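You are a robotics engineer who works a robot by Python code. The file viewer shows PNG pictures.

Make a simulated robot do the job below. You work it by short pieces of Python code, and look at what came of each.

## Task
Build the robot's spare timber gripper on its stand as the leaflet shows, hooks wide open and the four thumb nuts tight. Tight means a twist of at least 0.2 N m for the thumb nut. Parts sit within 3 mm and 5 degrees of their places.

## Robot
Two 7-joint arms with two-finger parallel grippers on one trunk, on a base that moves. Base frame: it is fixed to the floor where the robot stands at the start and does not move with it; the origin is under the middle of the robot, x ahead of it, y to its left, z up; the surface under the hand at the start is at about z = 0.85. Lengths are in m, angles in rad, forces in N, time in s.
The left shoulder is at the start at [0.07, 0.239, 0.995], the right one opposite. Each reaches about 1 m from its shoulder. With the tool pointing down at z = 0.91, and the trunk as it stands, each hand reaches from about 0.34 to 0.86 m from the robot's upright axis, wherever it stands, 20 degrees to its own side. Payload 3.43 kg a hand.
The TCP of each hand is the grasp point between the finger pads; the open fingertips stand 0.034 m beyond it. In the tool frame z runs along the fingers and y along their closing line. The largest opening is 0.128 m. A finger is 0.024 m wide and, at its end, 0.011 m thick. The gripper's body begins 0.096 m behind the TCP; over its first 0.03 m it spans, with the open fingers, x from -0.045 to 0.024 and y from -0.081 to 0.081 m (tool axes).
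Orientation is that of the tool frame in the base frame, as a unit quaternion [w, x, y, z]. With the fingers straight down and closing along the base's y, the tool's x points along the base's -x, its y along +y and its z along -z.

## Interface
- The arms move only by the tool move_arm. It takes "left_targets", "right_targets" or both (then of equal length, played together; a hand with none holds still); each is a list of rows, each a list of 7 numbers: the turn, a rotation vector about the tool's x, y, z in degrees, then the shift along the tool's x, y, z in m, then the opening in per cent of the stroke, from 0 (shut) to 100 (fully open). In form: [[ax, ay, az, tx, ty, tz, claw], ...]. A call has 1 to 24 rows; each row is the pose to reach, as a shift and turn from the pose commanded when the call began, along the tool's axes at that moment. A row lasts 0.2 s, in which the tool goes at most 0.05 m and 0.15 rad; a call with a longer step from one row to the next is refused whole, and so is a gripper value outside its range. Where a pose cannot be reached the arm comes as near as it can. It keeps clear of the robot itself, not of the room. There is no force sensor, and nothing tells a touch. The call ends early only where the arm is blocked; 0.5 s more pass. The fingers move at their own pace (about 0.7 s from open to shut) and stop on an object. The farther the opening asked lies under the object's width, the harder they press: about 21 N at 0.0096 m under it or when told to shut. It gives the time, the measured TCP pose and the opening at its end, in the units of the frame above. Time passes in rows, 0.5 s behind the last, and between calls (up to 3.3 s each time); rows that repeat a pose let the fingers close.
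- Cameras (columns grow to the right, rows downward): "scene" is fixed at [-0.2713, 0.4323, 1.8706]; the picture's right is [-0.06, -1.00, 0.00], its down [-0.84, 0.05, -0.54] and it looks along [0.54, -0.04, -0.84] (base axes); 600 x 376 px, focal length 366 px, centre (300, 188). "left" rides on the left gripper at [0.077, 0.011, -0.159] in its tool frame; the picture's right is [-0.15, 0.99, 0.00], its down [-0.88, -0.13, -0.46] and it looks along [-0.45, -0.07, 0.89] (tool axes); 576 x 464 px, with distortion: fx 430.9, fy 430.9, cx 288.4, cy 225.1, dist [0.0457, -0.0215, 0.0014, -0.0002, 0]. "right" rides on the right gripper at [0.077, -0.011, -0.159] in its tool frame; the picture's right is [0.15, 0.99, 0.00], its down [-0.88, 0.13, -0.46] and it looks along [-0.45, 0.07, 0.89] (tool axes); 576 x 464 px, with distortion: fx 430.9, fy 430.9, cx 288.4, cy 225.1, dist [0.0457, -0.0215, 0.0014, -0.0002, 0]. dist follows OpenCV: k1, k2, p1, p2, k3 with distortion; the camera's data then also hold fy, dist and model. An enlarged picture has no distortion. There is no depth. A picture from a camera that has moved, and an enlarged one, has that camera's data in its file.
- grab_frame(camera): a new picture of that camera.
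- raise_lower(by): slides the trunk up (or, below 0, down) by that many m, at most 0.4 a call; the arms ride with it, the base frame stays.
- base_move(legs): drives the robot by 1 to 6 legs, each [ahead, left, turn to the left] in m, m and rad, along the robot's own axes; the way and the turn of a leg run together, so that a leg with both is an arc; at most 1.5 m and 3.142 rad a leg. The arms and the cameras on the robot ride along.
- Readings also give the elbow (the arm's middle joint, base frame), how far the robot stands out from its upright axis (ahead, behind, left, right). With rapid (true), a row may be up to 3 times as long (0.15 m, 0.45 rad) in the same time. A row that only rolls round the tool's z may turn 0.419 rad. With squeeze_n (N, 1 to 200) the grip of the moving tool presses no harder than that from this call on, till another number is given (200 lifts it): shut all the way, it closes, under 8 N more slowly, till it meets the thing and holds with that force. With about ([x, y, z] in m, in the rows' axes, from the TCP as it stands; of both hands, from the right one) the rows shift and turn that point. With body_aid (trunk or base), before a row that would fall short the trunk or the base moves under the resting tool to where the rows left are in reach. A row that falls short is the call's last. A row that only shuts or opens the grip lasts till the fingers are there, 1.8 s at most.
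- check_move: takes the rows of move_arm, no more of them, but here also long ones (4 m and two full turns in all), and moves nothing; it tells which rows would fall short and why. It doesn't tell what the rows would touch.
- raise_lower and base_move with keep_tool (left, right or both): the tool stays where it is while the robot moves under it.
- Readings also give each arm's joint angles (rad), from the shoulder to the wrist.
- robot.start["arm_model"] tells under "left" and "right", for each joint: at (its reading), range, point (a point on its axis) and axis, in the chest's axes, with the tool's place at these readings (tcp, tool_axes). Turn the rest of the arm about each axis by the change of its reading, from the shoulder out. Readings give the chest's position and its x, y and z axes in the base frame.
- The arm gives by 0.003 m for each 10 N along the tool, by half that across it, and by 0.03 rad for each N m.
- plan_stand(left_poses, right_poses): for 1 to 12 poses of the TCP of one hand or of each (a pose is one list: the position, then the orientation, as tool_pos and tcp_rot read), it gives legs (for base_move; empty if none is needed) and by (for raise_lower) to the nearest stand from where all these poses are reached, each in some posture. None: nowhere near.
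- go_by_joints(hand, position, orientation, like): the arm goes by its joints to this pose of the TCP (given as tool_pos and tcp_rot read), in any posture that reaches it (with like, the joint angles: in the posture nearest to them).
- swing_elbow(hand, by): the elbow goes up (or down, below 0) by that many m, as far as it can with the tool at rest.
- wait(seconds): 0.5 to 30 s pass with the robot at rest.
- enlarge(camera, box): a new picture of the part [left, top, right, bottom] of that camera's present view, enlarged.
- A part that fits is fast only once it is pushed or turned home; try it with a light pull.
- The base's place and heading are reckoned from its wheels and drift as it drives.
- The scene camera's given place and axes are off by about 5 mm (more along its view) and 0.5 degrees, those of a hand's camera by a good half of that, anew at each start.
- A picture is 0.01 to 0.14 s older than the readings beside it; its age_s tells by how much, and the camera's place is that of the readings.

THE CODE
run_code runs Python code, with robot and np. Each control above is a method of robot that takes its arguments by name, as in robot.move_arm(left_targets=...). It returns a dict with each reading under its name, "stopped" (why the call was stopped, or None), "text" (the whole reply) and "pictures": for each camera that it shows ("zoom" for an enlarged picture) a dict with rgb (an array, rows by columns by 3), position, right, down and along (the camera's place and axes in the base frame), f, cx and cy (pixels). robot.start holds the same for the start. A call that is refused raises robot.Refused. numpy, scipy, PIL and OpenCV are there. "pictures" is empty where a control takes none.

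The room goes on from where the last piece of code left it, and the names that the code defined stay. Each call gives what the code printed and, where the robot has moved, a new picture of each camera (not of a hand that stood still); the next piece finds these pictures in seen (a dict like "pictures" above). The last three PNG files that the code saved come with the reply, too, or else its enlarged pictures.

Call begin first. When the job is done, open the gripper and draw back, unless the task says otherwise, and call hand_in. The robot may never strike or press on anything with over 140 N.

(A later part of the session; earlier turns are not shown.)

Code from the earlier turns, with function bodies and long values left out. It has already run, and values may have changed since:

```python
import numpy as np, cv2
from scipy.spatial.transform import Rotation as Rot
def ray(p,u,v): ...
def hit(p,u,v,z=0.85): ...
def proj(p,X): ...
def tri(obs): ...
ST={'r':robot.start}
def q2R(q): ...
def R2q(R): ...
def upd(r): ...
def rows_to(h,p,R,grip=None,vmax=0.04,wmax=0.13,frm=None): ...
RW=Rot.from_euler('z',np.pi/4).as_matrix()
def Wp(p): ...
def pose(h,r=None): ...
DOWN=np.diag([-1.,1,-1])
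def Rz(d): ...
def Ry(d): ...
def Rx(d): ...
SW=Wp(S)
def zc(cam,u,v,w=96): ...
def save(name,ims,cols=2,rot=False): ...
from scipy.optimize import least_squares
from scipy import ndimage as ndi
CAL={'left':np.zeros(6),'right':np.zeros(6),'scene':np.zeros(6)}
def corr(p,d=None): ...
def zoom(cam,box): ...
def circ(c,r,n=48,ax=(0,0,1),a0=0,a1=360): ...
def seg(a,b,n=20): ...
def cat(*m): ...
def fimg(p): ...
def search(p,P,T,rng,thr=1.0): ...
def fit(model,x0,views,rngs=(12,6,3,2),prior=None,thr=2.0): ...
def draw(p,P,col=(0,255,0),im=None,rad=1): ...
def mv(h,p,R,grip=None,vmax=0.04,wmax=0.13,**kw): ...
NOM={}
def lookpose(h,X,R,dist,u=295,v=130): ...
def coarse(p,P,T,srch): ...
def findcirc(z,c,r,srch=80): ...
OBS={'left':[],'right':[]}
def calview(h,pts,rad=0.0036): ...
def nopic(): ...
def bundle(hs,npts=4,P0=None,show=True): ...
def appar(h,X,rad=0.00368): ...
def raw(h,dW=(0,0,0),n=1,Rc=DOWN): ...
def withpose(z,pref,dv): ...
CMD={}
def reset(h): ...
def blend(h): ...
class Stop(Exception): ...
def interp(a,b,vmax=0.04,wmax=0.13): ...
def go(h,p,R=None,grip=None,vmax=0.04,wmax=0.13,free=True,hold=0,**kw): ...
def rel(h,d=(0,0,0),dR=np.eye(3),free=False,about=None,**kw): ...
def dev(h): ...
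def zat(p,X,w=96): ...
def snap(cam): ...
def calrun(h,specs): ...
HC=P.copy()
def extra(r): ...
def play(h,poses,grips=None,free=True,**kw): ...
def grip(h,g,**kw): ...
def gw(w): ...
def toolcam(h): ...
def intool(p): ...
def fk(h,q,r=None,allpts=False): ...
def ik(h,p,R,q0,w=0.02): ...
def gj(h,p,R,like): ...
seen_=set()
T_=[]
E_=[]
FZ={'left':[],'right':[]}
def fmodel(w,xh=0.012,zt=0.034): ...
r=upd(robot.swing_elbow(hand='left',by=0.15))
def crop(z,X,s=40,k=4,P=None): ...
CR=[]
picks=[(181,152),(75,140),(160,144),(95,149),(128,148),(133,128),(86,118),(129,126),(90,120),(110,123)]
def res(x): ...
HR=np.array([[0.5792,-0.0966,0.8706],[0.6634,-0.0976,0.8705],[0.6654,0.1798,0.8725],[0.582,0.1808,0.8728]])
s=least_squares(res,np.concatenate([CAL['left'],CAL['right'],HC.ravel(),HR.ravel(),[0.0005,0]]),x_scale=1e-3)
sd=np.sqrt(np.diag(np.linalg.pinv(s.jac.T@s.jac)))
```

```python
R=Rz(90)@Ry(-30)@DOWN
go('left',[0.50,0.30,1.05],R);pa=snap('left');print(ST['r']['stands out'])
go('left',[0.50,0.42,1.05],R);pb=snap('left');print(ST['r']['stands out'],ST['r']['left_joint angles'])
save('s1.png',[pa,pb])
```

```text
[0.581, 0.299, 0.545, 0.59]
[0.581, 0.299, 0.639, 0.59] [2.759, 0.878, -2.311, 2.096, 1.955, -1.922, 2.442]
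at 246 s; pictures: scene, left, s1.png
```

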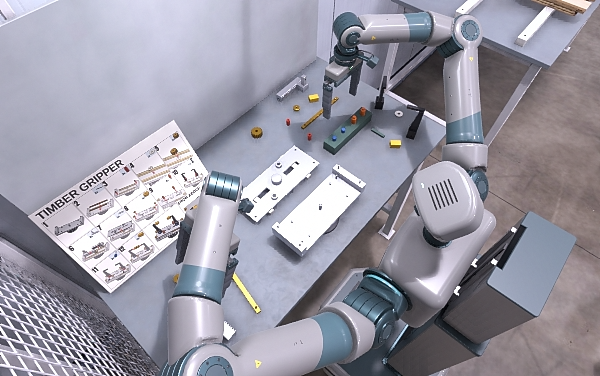

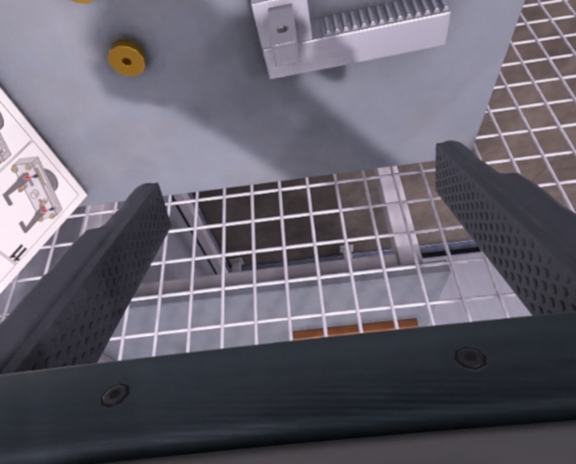

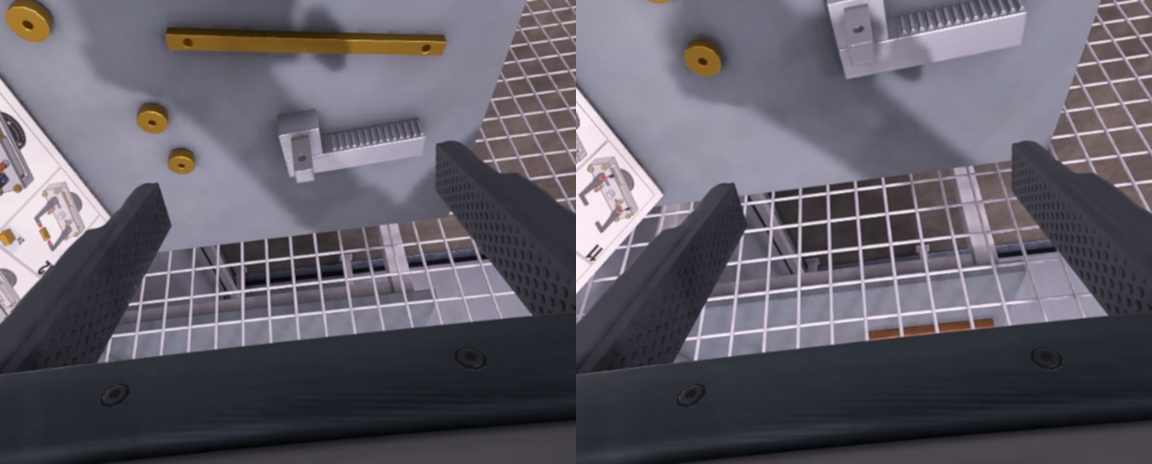

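```python
go('left',[0.50,0.30,1.05],R)
def warpV(p,V):
    U_,Z_=np.meshgrid(np.arange(0.40,0.60,0.001),np.arange(0.80,0.93,0.001));X=np.stack([U_.ravel(),np.full(U_.size,V),Z_.ravel()],1);uv=proj(p,X)
    g=p['rgb'].mean(2);g=g-ndi.gaussian_filter(g,3);return ndi.map_coordinates(g,[uv[:,1],uv[:,0]],order=1)
print([(round(V,3),round(float(np.corrcoef(warpV(pa,V),warpV(pb,V))[0,1]),2)) for V in np.arange(0.64,0.80,0.005)])
print(hit(pb,300,176,0.85),hit(pa,300,235,0.85));nopic()
```

```text
[(np.float64(0.64), 0.04), (np.float64(0.645), 0.05), (np.float64(0.65), 0.07), (np.float64(0.655), 0.09), (np.float64(0.66), 0.11), (np.float64(0.665), 0.13), (np.float64(0.67), 0.15), (np.float64(0.675), 0.18), (np.float64(0.68), 0.19), (np.float64(0.685), 0.18), (np.float64(0.69), 0.17), (np.float64(0.695), 0.15), (np.float64(0.7), 0.12), (np.float64(0.705), 0.11), (np.float64(0.71), 0.08), (np.float64(0.715), 0.06), (np.float64(0.72), 0.07), (np.float64(0.725), 0.03), (np.float64(0.73), 0.04), (np.float64(0.735), 0.08), (np.float64(0.74), 0.17), (np.float64(0.745), 0.28), (np.float64(0.75), 0.42), (np.float64(0.755), 0.57), (np.float64(0.76), 0.71), (np.float64(0.765), 0.81), (np.float64(0.77), 0.88), (np.float64(0.775), 0.89), (np.float64(0.78), 0.86), (np.float64(0.785), 0.77), (np.float64(0.79), 0.72), (np.float64(0.795), 0.62), (np.float64(0.8), 0.51)]
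[0.5063 0.6352 0.85  ] [0.5183 0.6352 0.85  ]
at 247 s; pictures: scene, left
```

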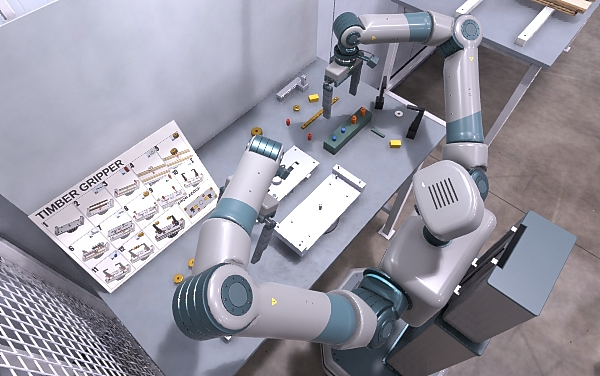

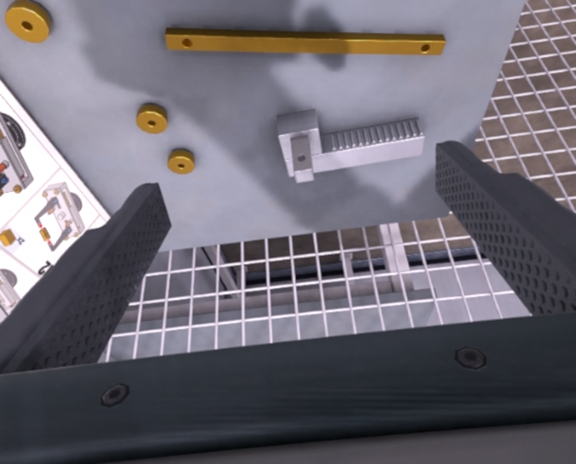

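```python
go('left',[0.52,0.42,1.10],DOWN)
HZ=np.array([0.437,0.044,0.90])
R=Ry(15)@DOWN;go('right',lookpose('right',HZ,R,0.36,v=110),R);pa=snap('right');print(pose('right')[0],ST['r']['right_joint angles'])
R=Rz(-90)@DOWN;go('right',lookpose('right',HZ,R,0.36,v=170),R);pb=snap('right');print(pose('right')[0],ST['r']['right_joint angles'])
def up2(p,k=2):
    return cv2.resize(p['rgb'][:340],None,fx=k,fy=k,interpolation=cv2.INTER_CUBIC)
save('s1.png',[up2(pa),up2(pb)],cols=1)
```

```text
[0.4926 0.0413 1.0863] [2.367, 0.182, -1.744, 1.587, -0.541, 1.623, -1.803]
[0.4253 0.0894 1.0779] [2.71, 0.065, -1.895, 1.784, -0.449, 1.297, -0.222]
at 256 s; pictures: scene, right, left, s1.png
```

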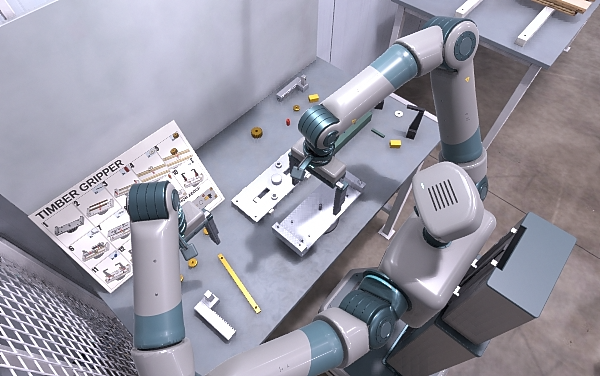

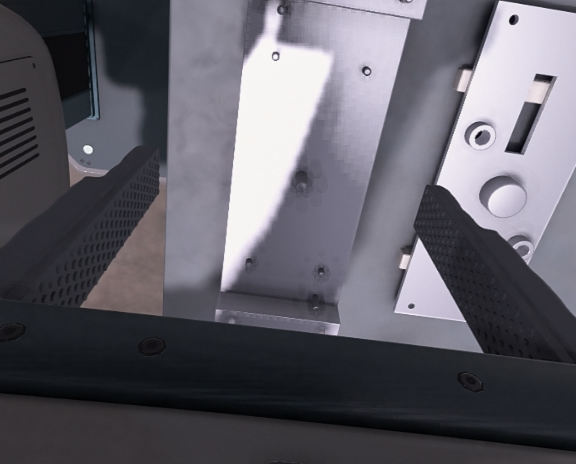

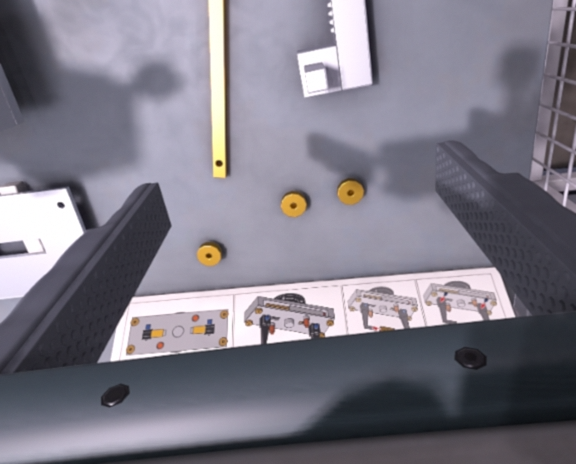

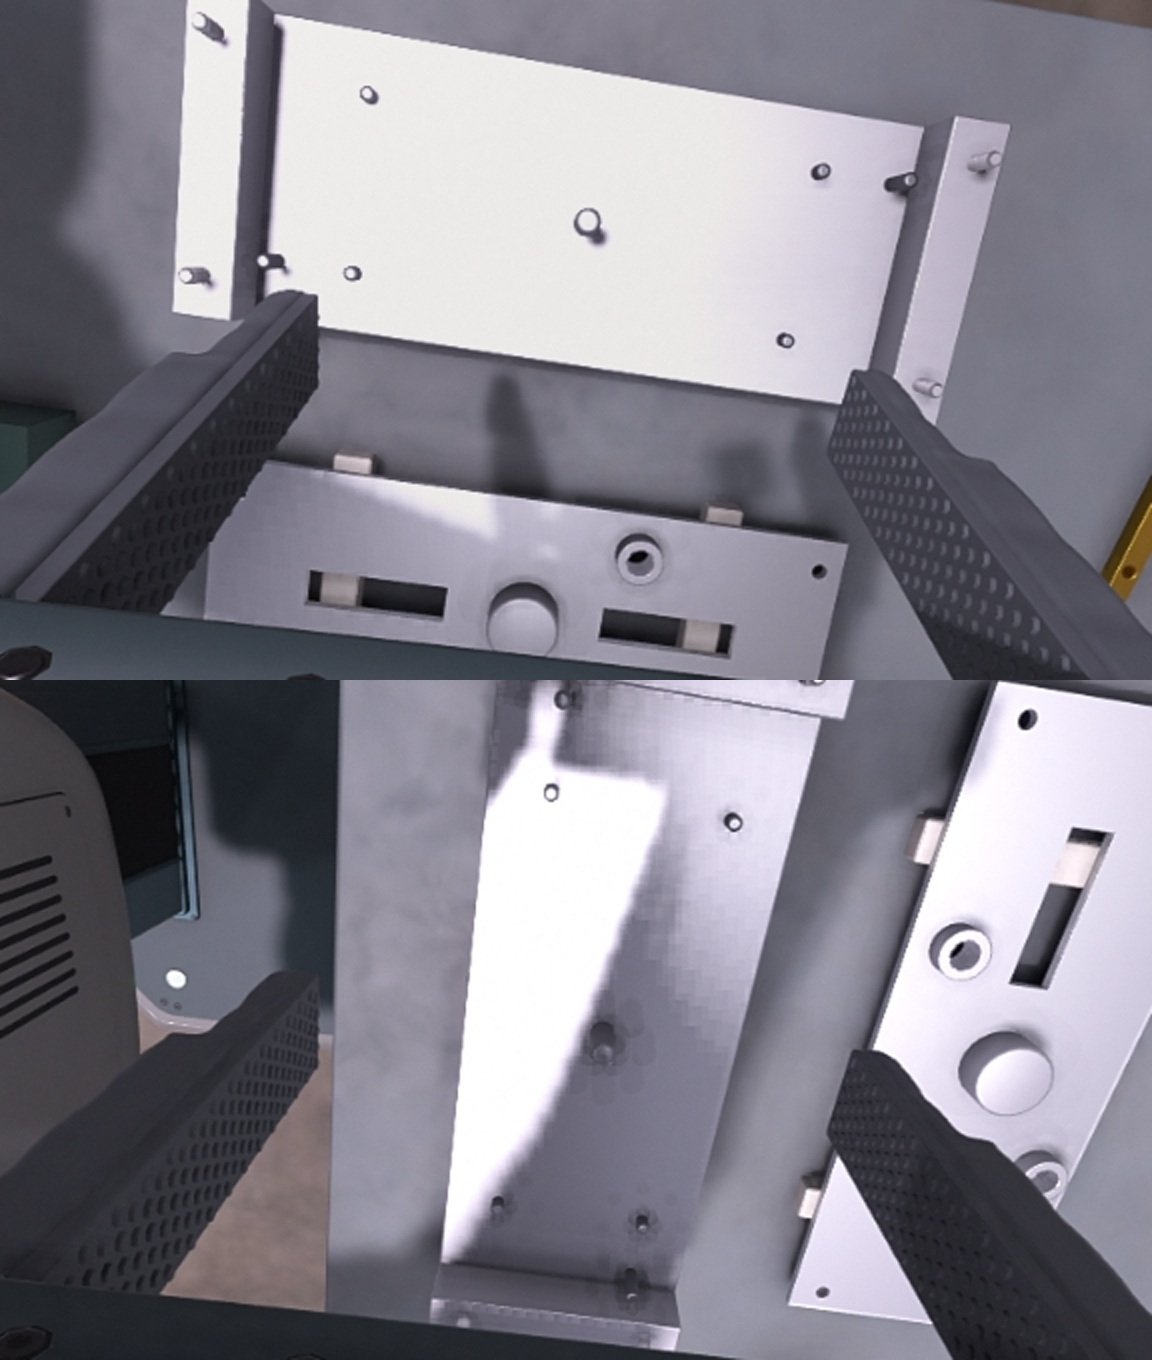

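```python
A=dict(sh=(587,221),fr=(367,94),br=(352,273),fl=(823,171),bl=(787,341),bbr=(264,261),bfl=(909,180),sfr=(201,20))
B=dict(sh=(603,367),fl=(551,113),bl=(734,143),fr=(497,528),br=(642,544),bfl=(562,19),bbr=(631,616),sfr=(464,643))
for k in A: print(k,*tri([(pa,A[k][0]/2,A[k][1]/2),(pb,B[k][0]/2,B[k][1]/2)]))
print('floor corner br',tri([(pa,258/2,320/2),(pb,680/2,607/2)]),'fr',tri([(pa,274/2,15/2),(pb,441/2,583/2)]))
print('wall top fr',tri([(pa,249/2,0),(pb,432/2,619/2)]),'br',tri([(pa,232/2,320/2),(pb,680/2,648/2)]))
for z in (0.925,0.93):
    print([hit(pa,u/2,v/2,z) for u,v in [(232,320),(173,312),(956,117),(1009,124)]])
print([hit(pa,u/2,v/2,0.942) for u,v in [(201,20),(186,275),(993,159),(935,389)]]);nopic()
```

```text
sh [0.4394 0.0428 0.9148] [1.6773743076479546, 1.5625230690056742]
fr [ 0.4038 -0.0481  0.9022] [1.7822408246291257, 1.3581589979159392]
br [ 0.4725 -0.0492  0.8992] [1.4779765259046769, 1.2424184627639383]
fl [0.4067 0.1342 0.9046] [1.3947690581883212, 1.4678764910230904]
bl [0.4752 0.1331 0.9041] [1.1927171146817612, 1.3856616128133095]
bbr [ 0.4718 -0.0798  0.9146] [1.2133076116171095, 0.9584560273047503]
bfl [0.407  0.165  0.9157] [1.413714202921597, 1.5825636442782474]
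sfr [ 0.3929 -0.1034  0.9205] [5.780540986719272, 3.829128068005912]
floor corner br (array([ 0.498 , -0.0871,  0.8937]), [2.1764143457743286, 1.7862304842641465]) fr (array([ 0.38  , -0.0864,  0.8972]), [1.5242464264885964, 1.0584646479141722])
wall top fr (array([ 0.3807, -0.0876,  0.9228]), [0.130227007543304, 0.08799756939624198]) br (array([ 0.4954, -0.0872,  0.9247]), [1.562561291303441, 1.2524068307600864])
[array([ 0.4942, -0.0874,  0.925 ]), array([ 0.4943, -0.1092,  0.925 ]), array([0.383 , 0.1734, 0.925 ]), array([0.3827, 0.1937, 0.925 ])]
[array([ 0.4937, -0.0857,  0.93  ]), array([ 0.4937, -0.1072,  0.93  ]), array([0.3841, 0.1713, 0.93  ]), array([0.3838, 0.1913, 0.93  ])]
[array([ 0.3936, -0.0964,  0.942 ]), array([ 0.4785, -0.0983,  0.942 ]), array([0.3986, 0.1827, 0.942 ]), array([0.4827, 0.1812, 0.942 ])]
at 256 s; pictures: none, as the robot has not moved
```

```python
def cyl(p,c,r,h,ch=0.001,top=True,base=True,n=10):
    c=np.array(c,float);v=p['position'][:2]-c[:2];a=np.arctan2(v[1],v[0]);dd=np.linalg.norm(v);b=np.arccos(np.clip(r/dd,0,1));ez=np.array([0,0,1.]);m=[]
    for s in (1,-1):
        e=np.array([np.cos(a+s*b),np.sin(a+s*b),0])*r;m.append(seg(c+e,c+e+ez*(h-ch),n))
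    A_=np.degrees(a)
    if base: m.append(circ(c,r,16,a0=A_-80,a1=A_+90))
    m.append(circ(c+ez*(h-ch),r,16,a0=A_+100,a1=A_+270) if not top or ch>0 else circ(c+ez*h,r,32))
    if top and ch>0: m.append(circ(c+ez*h,r-ch,16))
    return cat(*m)
H0=np.array([0.4394,0.0428,0.896]);HY=-0.9
def hw(a,b,z=0): return H0+Rz(HY)@np.array([a,b,z])
FE={'sh':(0,0,0,.005,.02),'fr':(-.034,-.091,0,.003,.007),'br':(.034,-.091,0,.003,.007),'fl':(-.034,.091,0,.003,.007),'bl':(.034,.091,0,.003,.007),'bbr':(.034,-.122,0,.003,.019),'bfl':(-.034,.122,0,.003,.019),'sfr':(-.042,-.139,.032,.003,.015),'sbr':(.042,-.139,.032,.003,.015),'sfl':(-.042,.139,.032,.003,.015),'sbl':(.042,.139,.032,.003,.015)}
R=Ry(-22)@DOWN;go('right',lookpose('right',H0,R,0.33,v=100),R);p=snap('right');print(pose('right')[0],ST['r']['right_joint angles'])
Z={k:zat(p,hw(f[0],f[1],f[2]+f[4]/2)) for k,f in FE.items()}
save('s1.png',[draw(q,cyl(q,hw(*FE[k][:3]),*FE[k][3:])[0]) for k in ('sh','fr','bl','bfl','sfr','sbl') for q in [crop(Z[k],hw(FE[k][0],FE[k][1],FE[k][2]+FE[k][4]/2),100,2)]],cols=3)
```

```text
[0.392  0.0409 1.0552] [2.59, 0.183, -1.527, 2.164, -0.963, 1.36, -1.208]
at 260 s; pictures: scene, right, s1.png
```

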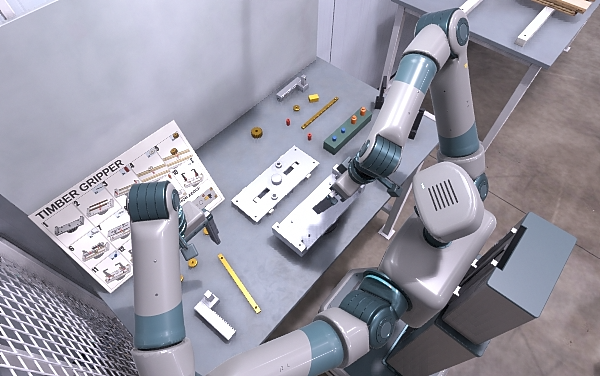

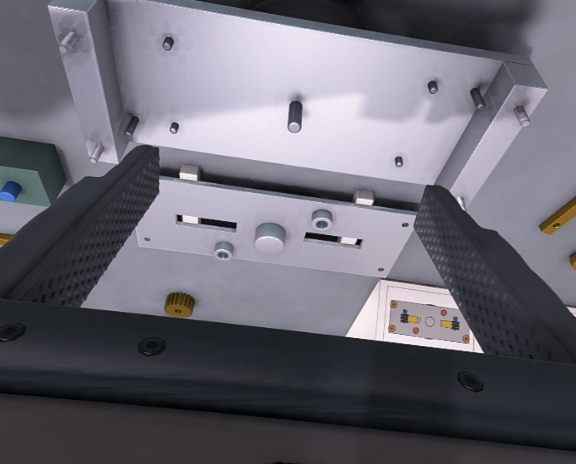

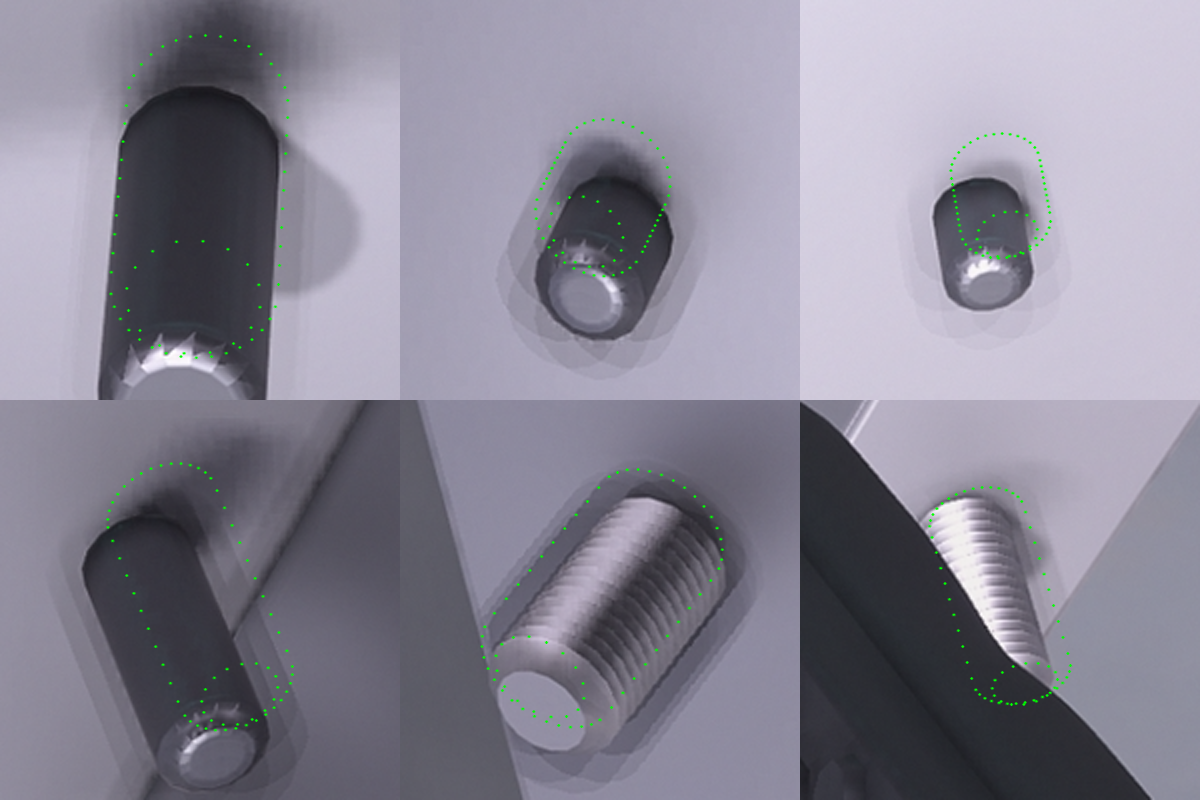

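```python
def shift_to(z,c,duv):
    return hit(z,*(proj(z,c)[0]+duv),c[2])
def findcyl(z,c,r,h,ch=0.001,srch=60,free=False,top=True):
    c=np.array(c,float);d,s=coarse(z,*cyl(z,c,r,h,ch,top=False),srch);c=shift_to(z,c,d)
    if free:
        x,q=fit(lambda x,p:cyl(p,[x[0],x[1],c[2]],x[2],x[3],ch,top=top),[c[0],c[1],r,h],[z],rngs=(12,8,4,2));return np.array([x[0],x[1],c[2]]),x[2],x[3],q
    x,q=fit(lambda x,p:cyl(p,[x[0],x[1],c[2]],r,h,ch,top=top),c[:2],[z],rngs=(5,3,2));return np.array([x[0],x[1],c[2]]),q
H0[2]=0.900;ims=[]
for k,h0 in [('sh',.024),('fr',.008),('bl',.008),('fl',.008),('br',.008),('bfl',.02),('bbr',.02),('sfr',.016),('sfl',.016)]:
    f=FE[k];c,r_,h_,q=findcyl(Z[k],hw(*f[:3]),f[3],h0,free=True);print(k,c,r_,h_,q)
    qq=crop(Z[k],c+[0,0,h_/2],130,1);ims.append(draw(qq,cyl(qq,c,r_,h_)[0]))
save('s1.png',ims,cols=5)
```

```text
sh [0.4404 0.0426 0.9   ] 0.004948108213206983 0.025850497875987984 (0.18625005971037065, 0.9705882352941176)
fr [ 0.4051 -0.0466  0.9   ] 0.002969658633914397 0.007918596711207723 (0.18445314213427183, 0.9852941176470589)
bl [0.4757 0.1318 0.9   ] 0.002970075674376512 0.007800286140449794 (0.16042442553391015, 0.9117647058823529)
fl [0.408 0.133 0.9  ] 0.0029406205030608986 0.007946438020156439 (0.10321971107139391, 0.9705882352941176)
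br [ 0.4728 -0.0478  0.9   ] 0.002970658328036369 0.007805901208836031 (0.14973293318509884, 0.8970588235294118)
bfl [0.4085 0.1633 0.9   ] 0.002956548260763598 0.01991915623578013 (0.17462929035013208, 0.9264705882352942)
bbr [ 0.4723 -0.0782  0.9   ] 0.0029401322921109615 0.019969568378024175 (0.2218388560314835, 0.8676470588235294)
sfr [ 0.3944 -0.0936  0.932 ] 0.0029062350206335383 0.015265170779886154 (0.29425444930288713, 0.7941176470588235)
sfl [0.3985 0.1794 0.932 ] 0.00289004513764877 0.01572793755133874 (0.31998360940246845, 0.8088235294117647)
at 260 s; pictures: s1.png
```

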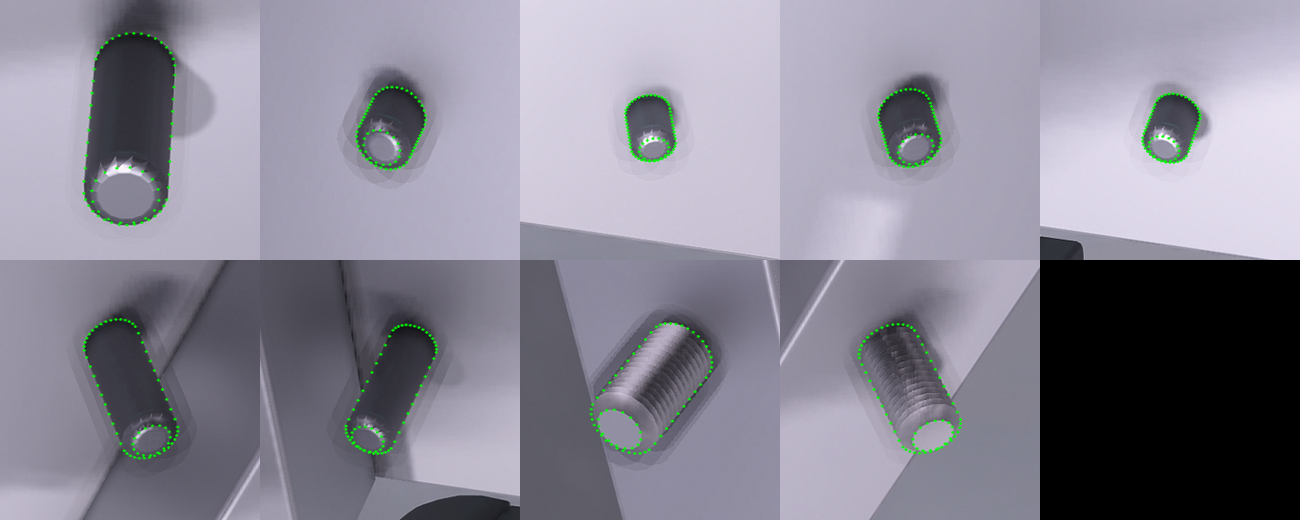

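```python
def mkFE(a=.034,b=.090,ba=.034,bb=.121,sa=.042,sb=.138,sz=.030):
    return {'sh':(0,0,0,.005,.026),'fr':(-a,-b,0,.003,.008),'br':(a,-b,0,.003,.008),'fl':(-a,b,0,.003,.008),'bl':(a,b,0,.003,.008),'bbr':(ba,-bb,0,.003,.02),'bfl':(-ba,bb,0,.003,.02),'sfr':(-sa,-sb,sz,.0029,.016),'sbr':(sa,-sb,sz,.0029,.016),'sfl':(-sa,sb,sz,.0029,.016),'sbl':(sa,sb,sz,.0029,.016)}
FE=mkFE();H0=np.array([0.4404,0.0426,0.900]);HY=-0.92
def light(z): return {a:b for a,b in z.items() if a not in('rgb','fl','gx','gy')}
def hview(h,keys=None,p=None,srch=45,qmin=0.6):
    p=p or snap(h);ob=[]
    for k in (keys or FE):
        f=FE[k];c=hw(*f[:3]);u,v=proj(p,c+[0,0,f[4]/2])[0]
        if not(12<u<564 and 10<v<315) or (c-p['position'])@p['along']<0.05: continue
        z=zat(p,c+[0,0,f[4]/2]);c2,q=findcyl(z,c,f[3],f[4],srch=srch)
        if q[1]>qmin: ob.append((k,light(z),proj(z,c2+[0,0,f[4]/2])[0],q[1]))
    return ob
HV=[]
for yaw,tilt,roll,dist,v in [(0,-22,0,.33,100),(0,0,0,.34,90),(0,15,0,.34,90),(0,-10,15,.36,90),(0,-10,-15,.36,90),(-90,-10,0,.36,170),(-180,0,0,.34,90),(-180,-20,0,.34,90),(-90,0,0,.40,160),(0,0,0,.36,90)]:
    R=Rz(yaw)@Rx(roll)@Ry(tilt)@DOWN;pp=lookpose('right',H0,R,dist,v=v);assert pp[2]>1.01
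    go('right',pp,R);HV.append(hview('right'));print(yaw,tilt,[o[0] for o in HV[-1]])
def vcorr(z,d):
    # small pose error of the whole view: shift and turn about the camera centre (table axes)
    q=dict(z);Rm=Rot.from_rotvec(d[3:]).as_matrix();q['position']=z['position']+d[:3]
    for k in ('right','down','along'): q[k]=Rm@z[k]
    return q
def res(x):
    fe=mkFE(*x[6:13]);Rh=Rot.from_rotvec(x[3:6]).as_matrix();r=[]
    for i,ob in enumerate(HV):
        d=x[13+6*i:19+6*i]
        for k,z,uv,_ in ob:
            f=fe[k];X=x[:3]+Rh@np.array([f[0],f[1],f[2]+f[4]/2]);r+=list((proj(vcorr(z,d),X)[0]-uv)/0.5)
        r+=list(d/np.array([.0008]*3+[.002]*3))
    return np.array(r)
s=least_squares(res,np.concatenate([H0,[0,0,np.radians(HY)],[.034,.09,.034,.121,.042,.138,.03],np.zeros(6*len(HV))]),x_scale=1e-3,loss='soft_l1')
print(s.x[:3],s.x[3:6]*1e3,s.x[6:13]*1e3,np.median(abs(s.fun)));print(s.x[13:].reshape(-1,6)*1e3);nopic()
```

```text
0 -22 ['sh', 'fr', 'br', 'fl', 'bl', 'bbr', 'bfl', 'sfr', 'sbr', 'sfl']
0 0 ['sh', 'fr', 'br', 'fl', 'bl', 'bbr', 'bfl', 'sbr', 'sfl', 'sbl']
0 15 ['sh', 'fl', 'bl', 'bbr', 'bfl', 'sbr', 'sfl', 'sbl']
0 -10 ['sh', 'fr', 'br', 'fl', 'bl', 'bbr', 'bfl', 'sfr', 'sbr', 'sfl', 'sbl']
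0 -10 ['sh', 'fr', 'br', 'fl', 'bl', 'bbr', 'bfl', 'sbr', 'sfl']
-90 -10 ['fr', 'br', 'bl', 'bbr', 'sfr', 'sbl']
-180 0 ['sh', 'fr', 'br', 'fl', 'bl', 'bbr', 'bfl', 'sfr', 'sbr', 'sfl']
-180 -20 ['sh', 'fr', 'fl', 'bl', 'bbr', 'bfl', 'sfl', 'sbl']
-90 0 ['sh', 'fr', 'br', 'fl', 'bl', 'bbr', 'sfr', 'sbr']
0 0 ['sh', 'fr', 'br', 'fl', 'bl', 'bbr', 'bfl', 'sbr', 'sfl', 'sbl']
[0.4395 0.0433 0.9013] [ -0.5738   0.7297 -15.0987] [ 33.9483  89.8852  33.9633 120.3591  41.9365 138.7942  27.8942] 0.3010611246847361
[[-0.7232 -0.7053  0.7574  0.8378 -2.7543  2.2745]
 [-0.2081 -0.3673 -0.1809  0.0944 -0.5571 -0.1342]
 [-0.4561 -0.2659  0.0095  0.2052 -0.5168  0.472 ]
 [ 1.2311  0.6178 -0.113   1.1835 -0.8721 -2.532 ]
 [ 0.0137  0.5348  0.6851  1.2309  0.0823 -0.1399]
 [ 0.2397 -0.0341  0.015  -0.6643  0.2924 -0.6765]
 [-0.1596 -0.3793  0.3512 -0.7663  1.2195  1.5662]
 [ 0.1362  0.0648 -0.2237 -2.7724  1.5057  0.4544]
 [ 0.1667 -0.0358 -0.3372 -1.7408 -0.3441 -1.6703]
 [ 0.0795  0.7064 -0.9144  1.5232  0.3462  0.4844]]
at 280 s; pictures: scene, right
```

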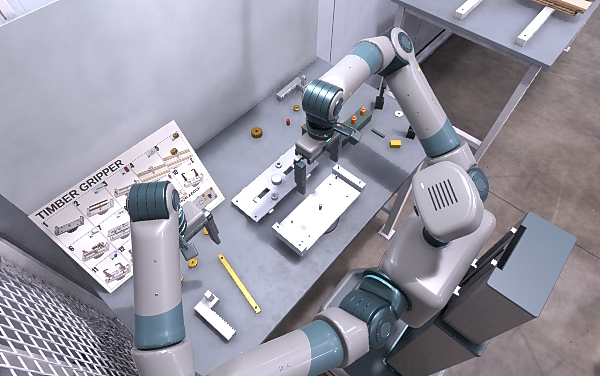

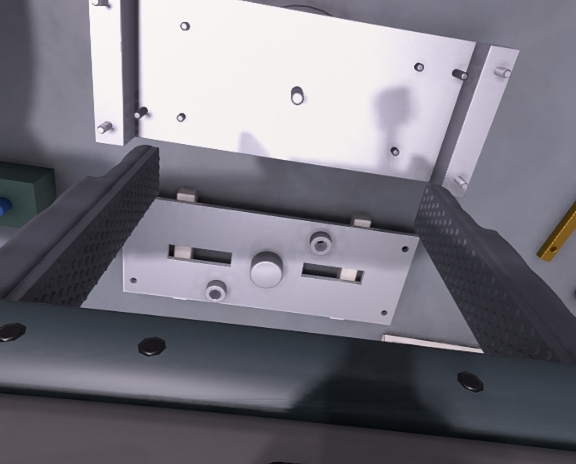

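```python
FE=mkFE(.034,.090,.034,.1205,.042,.139,.028);H0=np.array([0.4395,0.0433,0.9013]);HY=-0.865
X=np.array([0.722,-0.305,0.86])
R=Ry(-15)@DOWN;go('right',lookpose('right',X,R,0.32,v=120),R);pa=snap('right')
za=[zat(pa,X+[0,s*0.09,0]) for s in (1,-1)]
R=Rz(-90)@DOWN;go('right',lookpose('right',X,R,0.32,v=160),R);pb=snap('right')
zb=[zat(pb,X+[0,s*0.09,0]) for s in (1,-1)]
save('s1.png',za+zb)
```

```text
at 287 s; pictures: scene, right, s1.png
```

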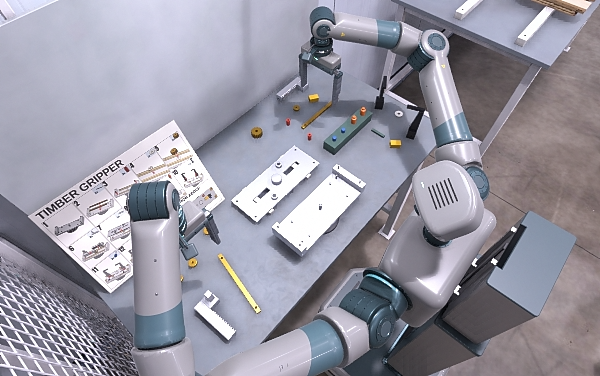

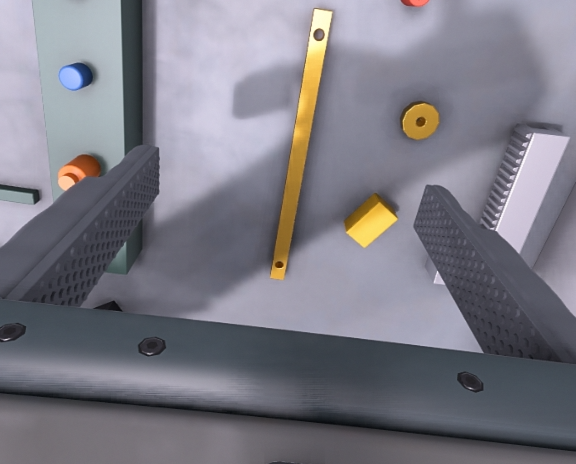

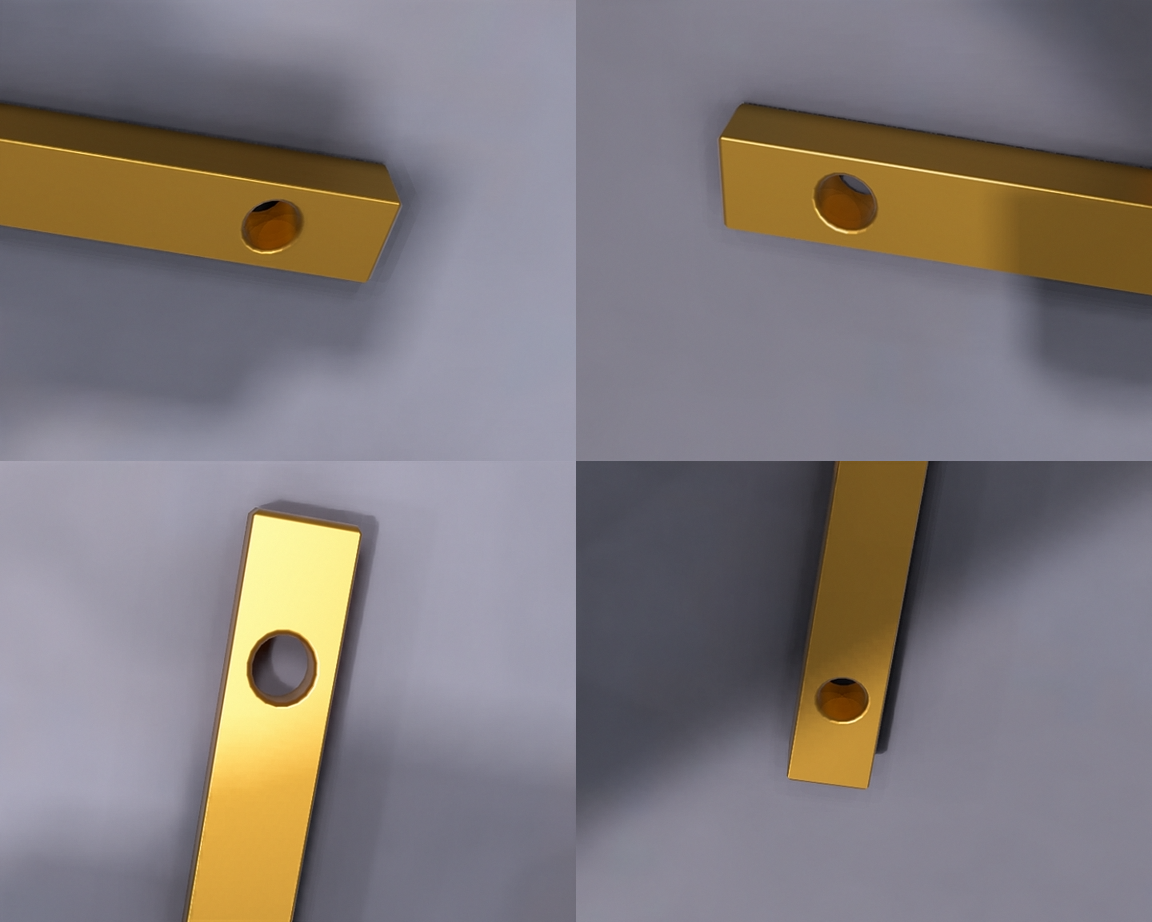

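```python
def box(p,c,R,lo,hi,step=0.002,sil=False,cam=None,skip=()):
    # edges of a box (lo..hi in its own axes); visibility fixed by cam so the point count stays the same
    lo=np.array(lo,float);hi=np.array(hi,float);o=R.T@((p['position'] if cam is None else cam)-np.array(c));m=[]
    vis=lambda ax,s:(o[ax]>hi[ax]) if s else (o[ax]<lo[ax])
    for ax in range(3):
        i,j=[k for k in range(3) if k!=ax]
        for si in (0,1):
            for sj in (0,1):
                a=np.zeros(3);a[i]=(lo,hi)[si][i];a[j]=(lo,hi)[sj][j];b=a.copy();a[ax]=lo[ax];b[ax]=hi[ax]
                n=step[ax] if not np.isscalar(step) else 10
                v=int(vis(i,si))+int(vis(j,sj));P,T=seg(np.array(c)+R@a,np.array(c)+R@b,n)
                if v==0 or (sil and v==2) or (ax,si,sj) in skip: P=P*0+p['position']+p['along']*0.1+p['right']*10
                m.append((P,T))
    return cat(*m)
def railm(p,c,R,w=0.012,L=0.21,h=0.010,r=0.0037,sp=0.09):
    return cat(box(p,c,R,[-w/2,-L/2,-h],[w/2,L/2,0],step=(8,120,6)),circ(c+R@[0,sp,0],r,32,ax=R[:,2]),circ(c+R@[0,-sp,0],r,32,ax=R[:,2]))
def search(p,P,T,rng,thr=1.0,_s=search):
    uv=proj(p,P);H,W_=p['rgb'].shape[:2];ins=(uv[:,0]>3)&(uv[:,0]<W_-3)&(uv[:,1]>3)&(uv[:,1]<H-3)&np.isfinite(uv).all(1)
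    e=np.zeros((len(P),2));n=np.zeros((len(P),2));ok=np.zeros(len(P),bool)
    if ins.any(): e[ins],n[ins],ok[ins]=_s(p,P[ins],T[ins],rng,thr)
    return e,n,ok
def fit(model,x0,views,rngs=(12,6,3,2),prior=None,thr=2.0):
    x=np.array(x0,float);x0=x.copy()
    for rng in rngs:
        D=[(p,)+search(p,*model(x,p),rng,thr) for p in views]
        def res(x):
            r=[np.clip(((proj(p,model(x,p)[0][ok])-e[ok])*n[ok]).sum(1),-50,50) for p,e,n,ok in D if ok.any()]
            r.append((x-x0)/(np.array(prior) if prior is not None else 1.0))
            return np.concatenate(r)
        s=least_squares(res,x,loss='cauchy',f_scale=max(0.5,rng/4),x_scale='jac',max_nfev=30);x=s.x
    r=s.fun[:-len(x)];tot=0
    for p in views:
        uv=proj(p,model(x,p)[0]);tot+=int(((uv[:,0]>0)&(uv[:,0]<p['rgb'].shape[1])&(uv[:,1]>0)&(uv[:,1]<p['rgb'].shape[0])).sum())
    return x,(round(float(np.median(abs(r))),2) if len(r) else 9,round(float((abs(r)<1).sum()/max(tot,1)),2))
h1=tri([(za[0],272,226),(zb[0],282,207)]);h2=tri([(za[1],270,203),(zb[1],266,240)]);print(h1,h2,np.linalg.norm(h1[0]-h2[0]))
for zz,uv in ((za,[(272,226),(270,203)]),(zb,[(282,207),(266,240)])):
    a=hit(zz[0],*uv[0],0.861);b=hit(zz[1],*uv[1],0.861);c=(a+b)/2;yw=np.degrees(np.arctan2(-(a-b)[0],(a-b)[1]))
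    m=lambda x,p:railm(p,x[:3],Rz(x[3]),*x[4:8])
    x,q=fit(m,list(c)+[yw,0.012,0.21,0.010,0.0037],zz);print(x,q)
save('s1.png',[draw(z,m(x,z)[0]) for z in zb])
```

```text
(array([ 0.7216, -0.2176,  0.8602]), [0.7657060933459198, 0.8757356782747796]) (array([ 0.7189, -0.3966,  0.8602]), [0.03837360900959226, 0.032595923991879557]) 0.17905528411807972
[ 0.7209 -0.3071  0.8588 -0.855   0.0117  0.2092  0.0094  0.0037] (0.18, 0.86)
[ 0.7202 -0.3068  0.8601 -0.8605  0.0119  0.2101 -0.0086  0.0037] (1.03, 0.42)
at 287 s; pictures: s1.png
```

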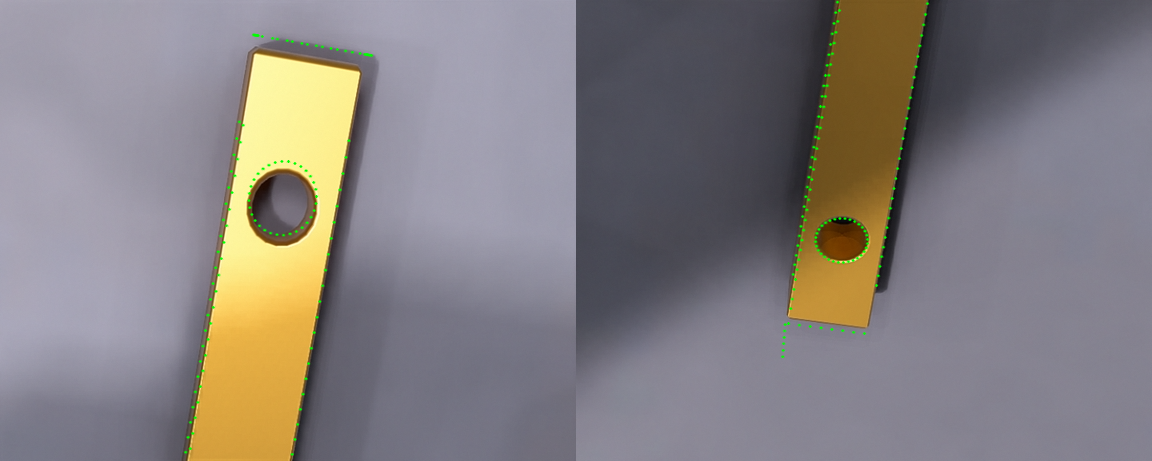

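```python
RC=np.array([0.7205,-0.307,0.860]);RY=-0.86
R=Rz(RY-90)@DOWN;g=RC+Rz(RY)@[0,0.025,0]
go('right',[g[0],g[1],0.92],R,grip=gw(0.04))
def tool_rail(h,c0,yaw0=90,zs=0.001):
    # rail in tool axes: c = middle of its top face; rail axis (own y) along tool x
    p=snap(h);pt=intool(p);Rr=lambda a,b=0:Rz(a)@Rx(b)@np.diag([1.,-1,-1])
    zs_=[intool(zc(h,*proj(pt,c0+Rr(yaw0)@[0,s,0])[0],110)) for s in (0.09,0.055)]
    c=np.array(c0,float);d,_=coarse(zs_[0],*railm(zs_[0],c,Rr(yaw0)),40);hc=c+Rr(yaw0)@[0,0.09,0];c+=shift_to(zs_[0],hc,d)-hc
    m=lambda x,p:railm(p,x[:3]-Rr(x[3])@[0,0.09,0],Rr(x[3]),w=0.0118,L=0.2097)
    x,q=fit(m,list(c+Rr(yaw0)@[0,0.09,0])+[yaw0],zs_,prior=[1,1,zs,10])
    return x,q,[draw(z,m(x,z)[0]) for z in zs_]
x,q,ims=tool_rail('right',np.array([-0.025,0,0.060]));print(x,q,dev('right'));save('s1.png',ims)
```

```text
[ 0.0644  0.0024  0.06   90.    ] (9, 0.0) (array([-0.5,  1.5,  0.6]), array([-3.8,  4.4,  1. ]))
at 288 s; pictures: scene, right, s1.png
```

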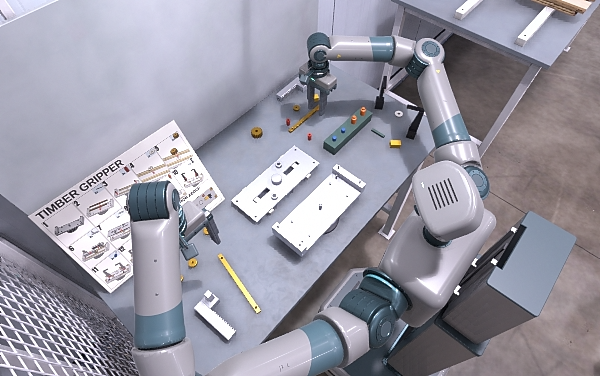

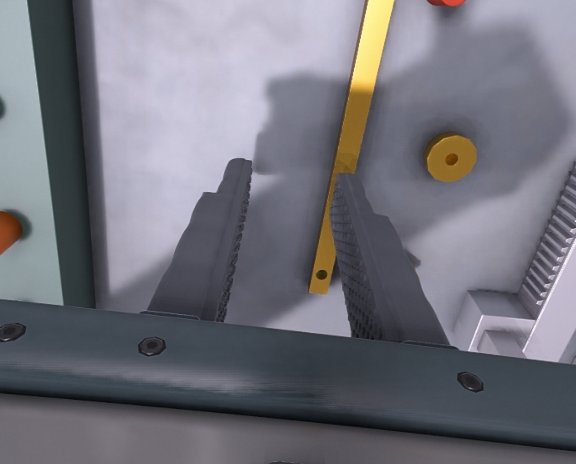

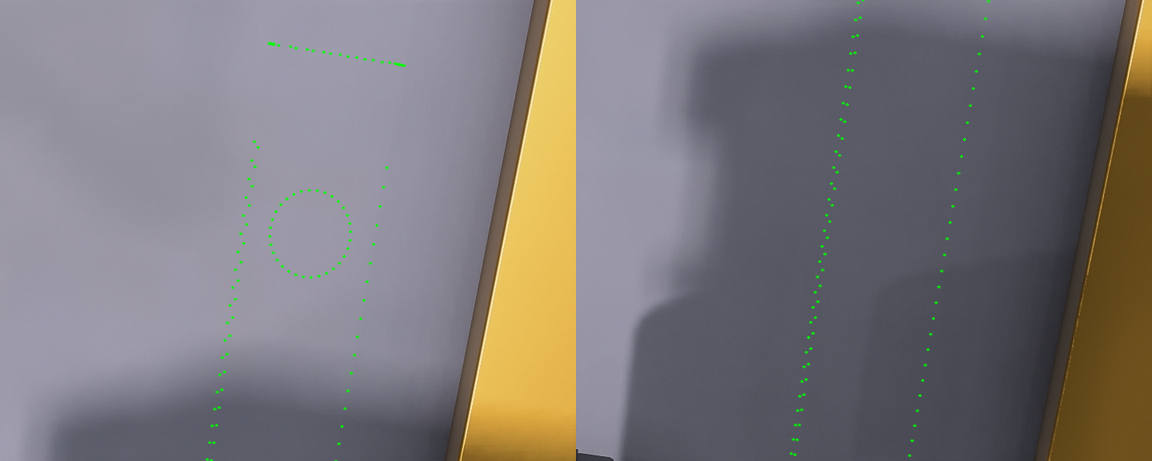

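```python
print(pose('right'),CMD['right'],ST['r']['text'])
p=snap('right');print(p['position'],hit(p,321,275,0.86),hit(p,451,159,0.86),hit(pb,420,121,0.86),hit(pb,279,265,0.86),pb['position'])
s_=snap('scene');print(hit(SW,302,126,0.86),hit(SW,296,108,0.86))
save('s1.png',[zc('scene',315,105,100)])
```

```text
(array([ 0.7203, -0.2804,  0.9207]), array([[ 0.0139,  0.9999, -0.0048],
       [ 0.9999, -0.0139, -0.0041],
       [-0.0042, -0.0048, -1.    ]])) (array([ 0.7208, -0.2819,  0.9201]), array([[ 0.0149,  0.9999, -0.0004],
       [ 0.9999, -0.0149, -0.0003],
       [-0.0003, -0.0004, -1.    ]])) time: 287.9
left_tool_pos: [0.07, 0.6655, 1.1008]
left_tcp_rot: [0.001, -0.383, 0.924, -0.002]
left_grip_width: 0.128
left_joint angles: [2.557, 1.073, -1.904, 1.775, 2.147, -2.0, 0.752]
left_elbow: [-0.2275, 0.6239, 1.1775]
right_tool_pos: [0.7076, 0.3111, 0.9207]
right_tcp_rot: [0.001, 0.389, 0.921, -0.003]
right_grip_width: 0.0404
right_joint angles: [1.955, 0.73, -1.74, 1.538, -1.292, 1.672, -0.757]
right_elbow: [0.6817, -0.0246, 1.1191]
right joints allow a turn about the tool's z of: [4.014, -2.269]
trunk travel left (down, up): [-0.473, 0.467]
robot x, y, heading: [0.0468, 0.0548, 0.788]
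stands out: [0.713, 0.299, 0.682, 0.58]
chest position: [0.0523, 0.0559, 0.994]
chest axes: [[0.707, 0.7072, -0.0035], [-0.7072, 0.707, -0.0006], [0.002, 0.0029, 1.0]]
[ 0.7091 -0.2008  1.083 ] [ 0.7471 -0.3471  0.86  ] [ 0.8038 -0.2644  0.86  ] [ 0.8021 -0.2629  0.86  ] [ 0.7186 -0.3967  0.86  ] [ 0.7004 -0.2014  1.1671]
[ 0.7166 -0.1999  0.86  ] [ 0.7941 -0.2539  0.86  ]
at 288 s; pictures: s1.png
```

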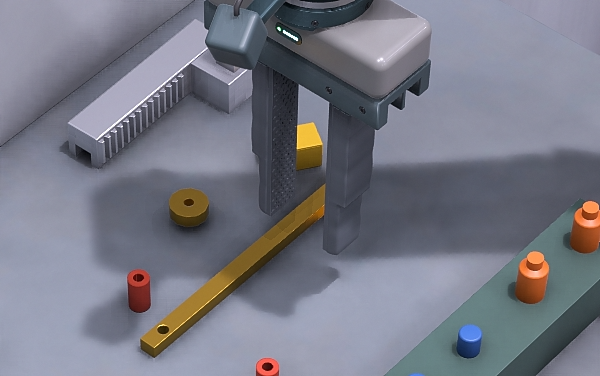

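```python
X=np.array([0.748,-0.257,0.86])
R=Rz(-90.86)@DOWN;go('right',lookpose('right',X,R,0.30,v=165),R,grip=100);pb=snap('right')
print(hit(pb,288,165,0.86));nopic()
```

```text
[ 0.7408 -0.2548  0.86  ]
at 289 s; pictures: scene, right
```

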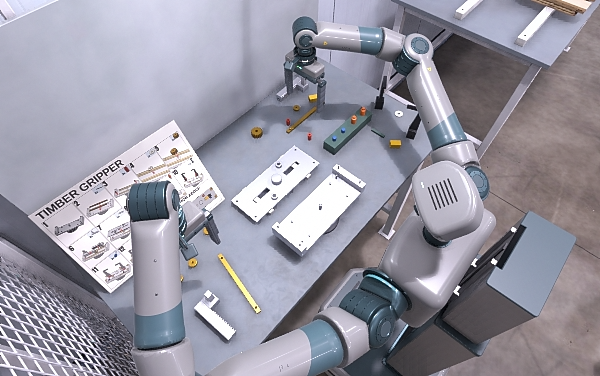

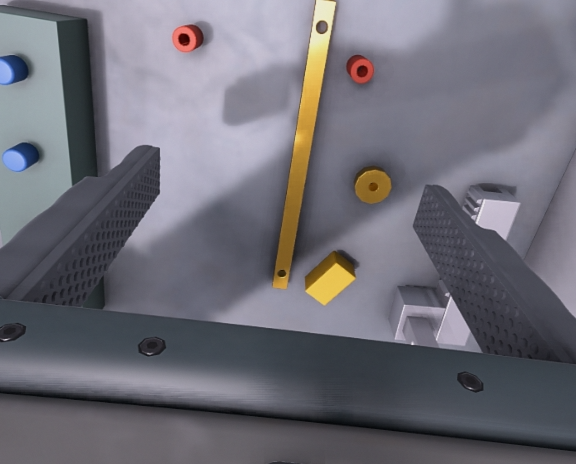

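```python
a=hit(pb,322,27,0.86);b=hit(pb,281,273,0.86);RC=(a+b)/2;RY=np.degrees(np.arctan2(-(a-b)[0],(a-b)[1]));print(a,b,RY)
R=Rz(RY-90)@DOWN;g=RC+Rz(RY)@[0,0.025,0]
go('right',[g[0],g[1],0.92],R,grip=gw(0.032),vmax=0.02)
x,q,ims=tool_rail('right',np.array([-0.025,0,0.060]));print(x,q,dev('right'));save('s1.png',ims)
```

```text
[ 0.7498 -0.1659  0.86  ] [ 0.7469 -0.3445  0.86  ] -0.9169693601918429
[ 0.0624  0.0007  0.0659 89.5998] (0.69, 0.68) (array([-0. ,  1.1, -0.4]), array([-1.4,  3.4,  0.3]))
at 290 s; pictures: scene, right, s1.png
```

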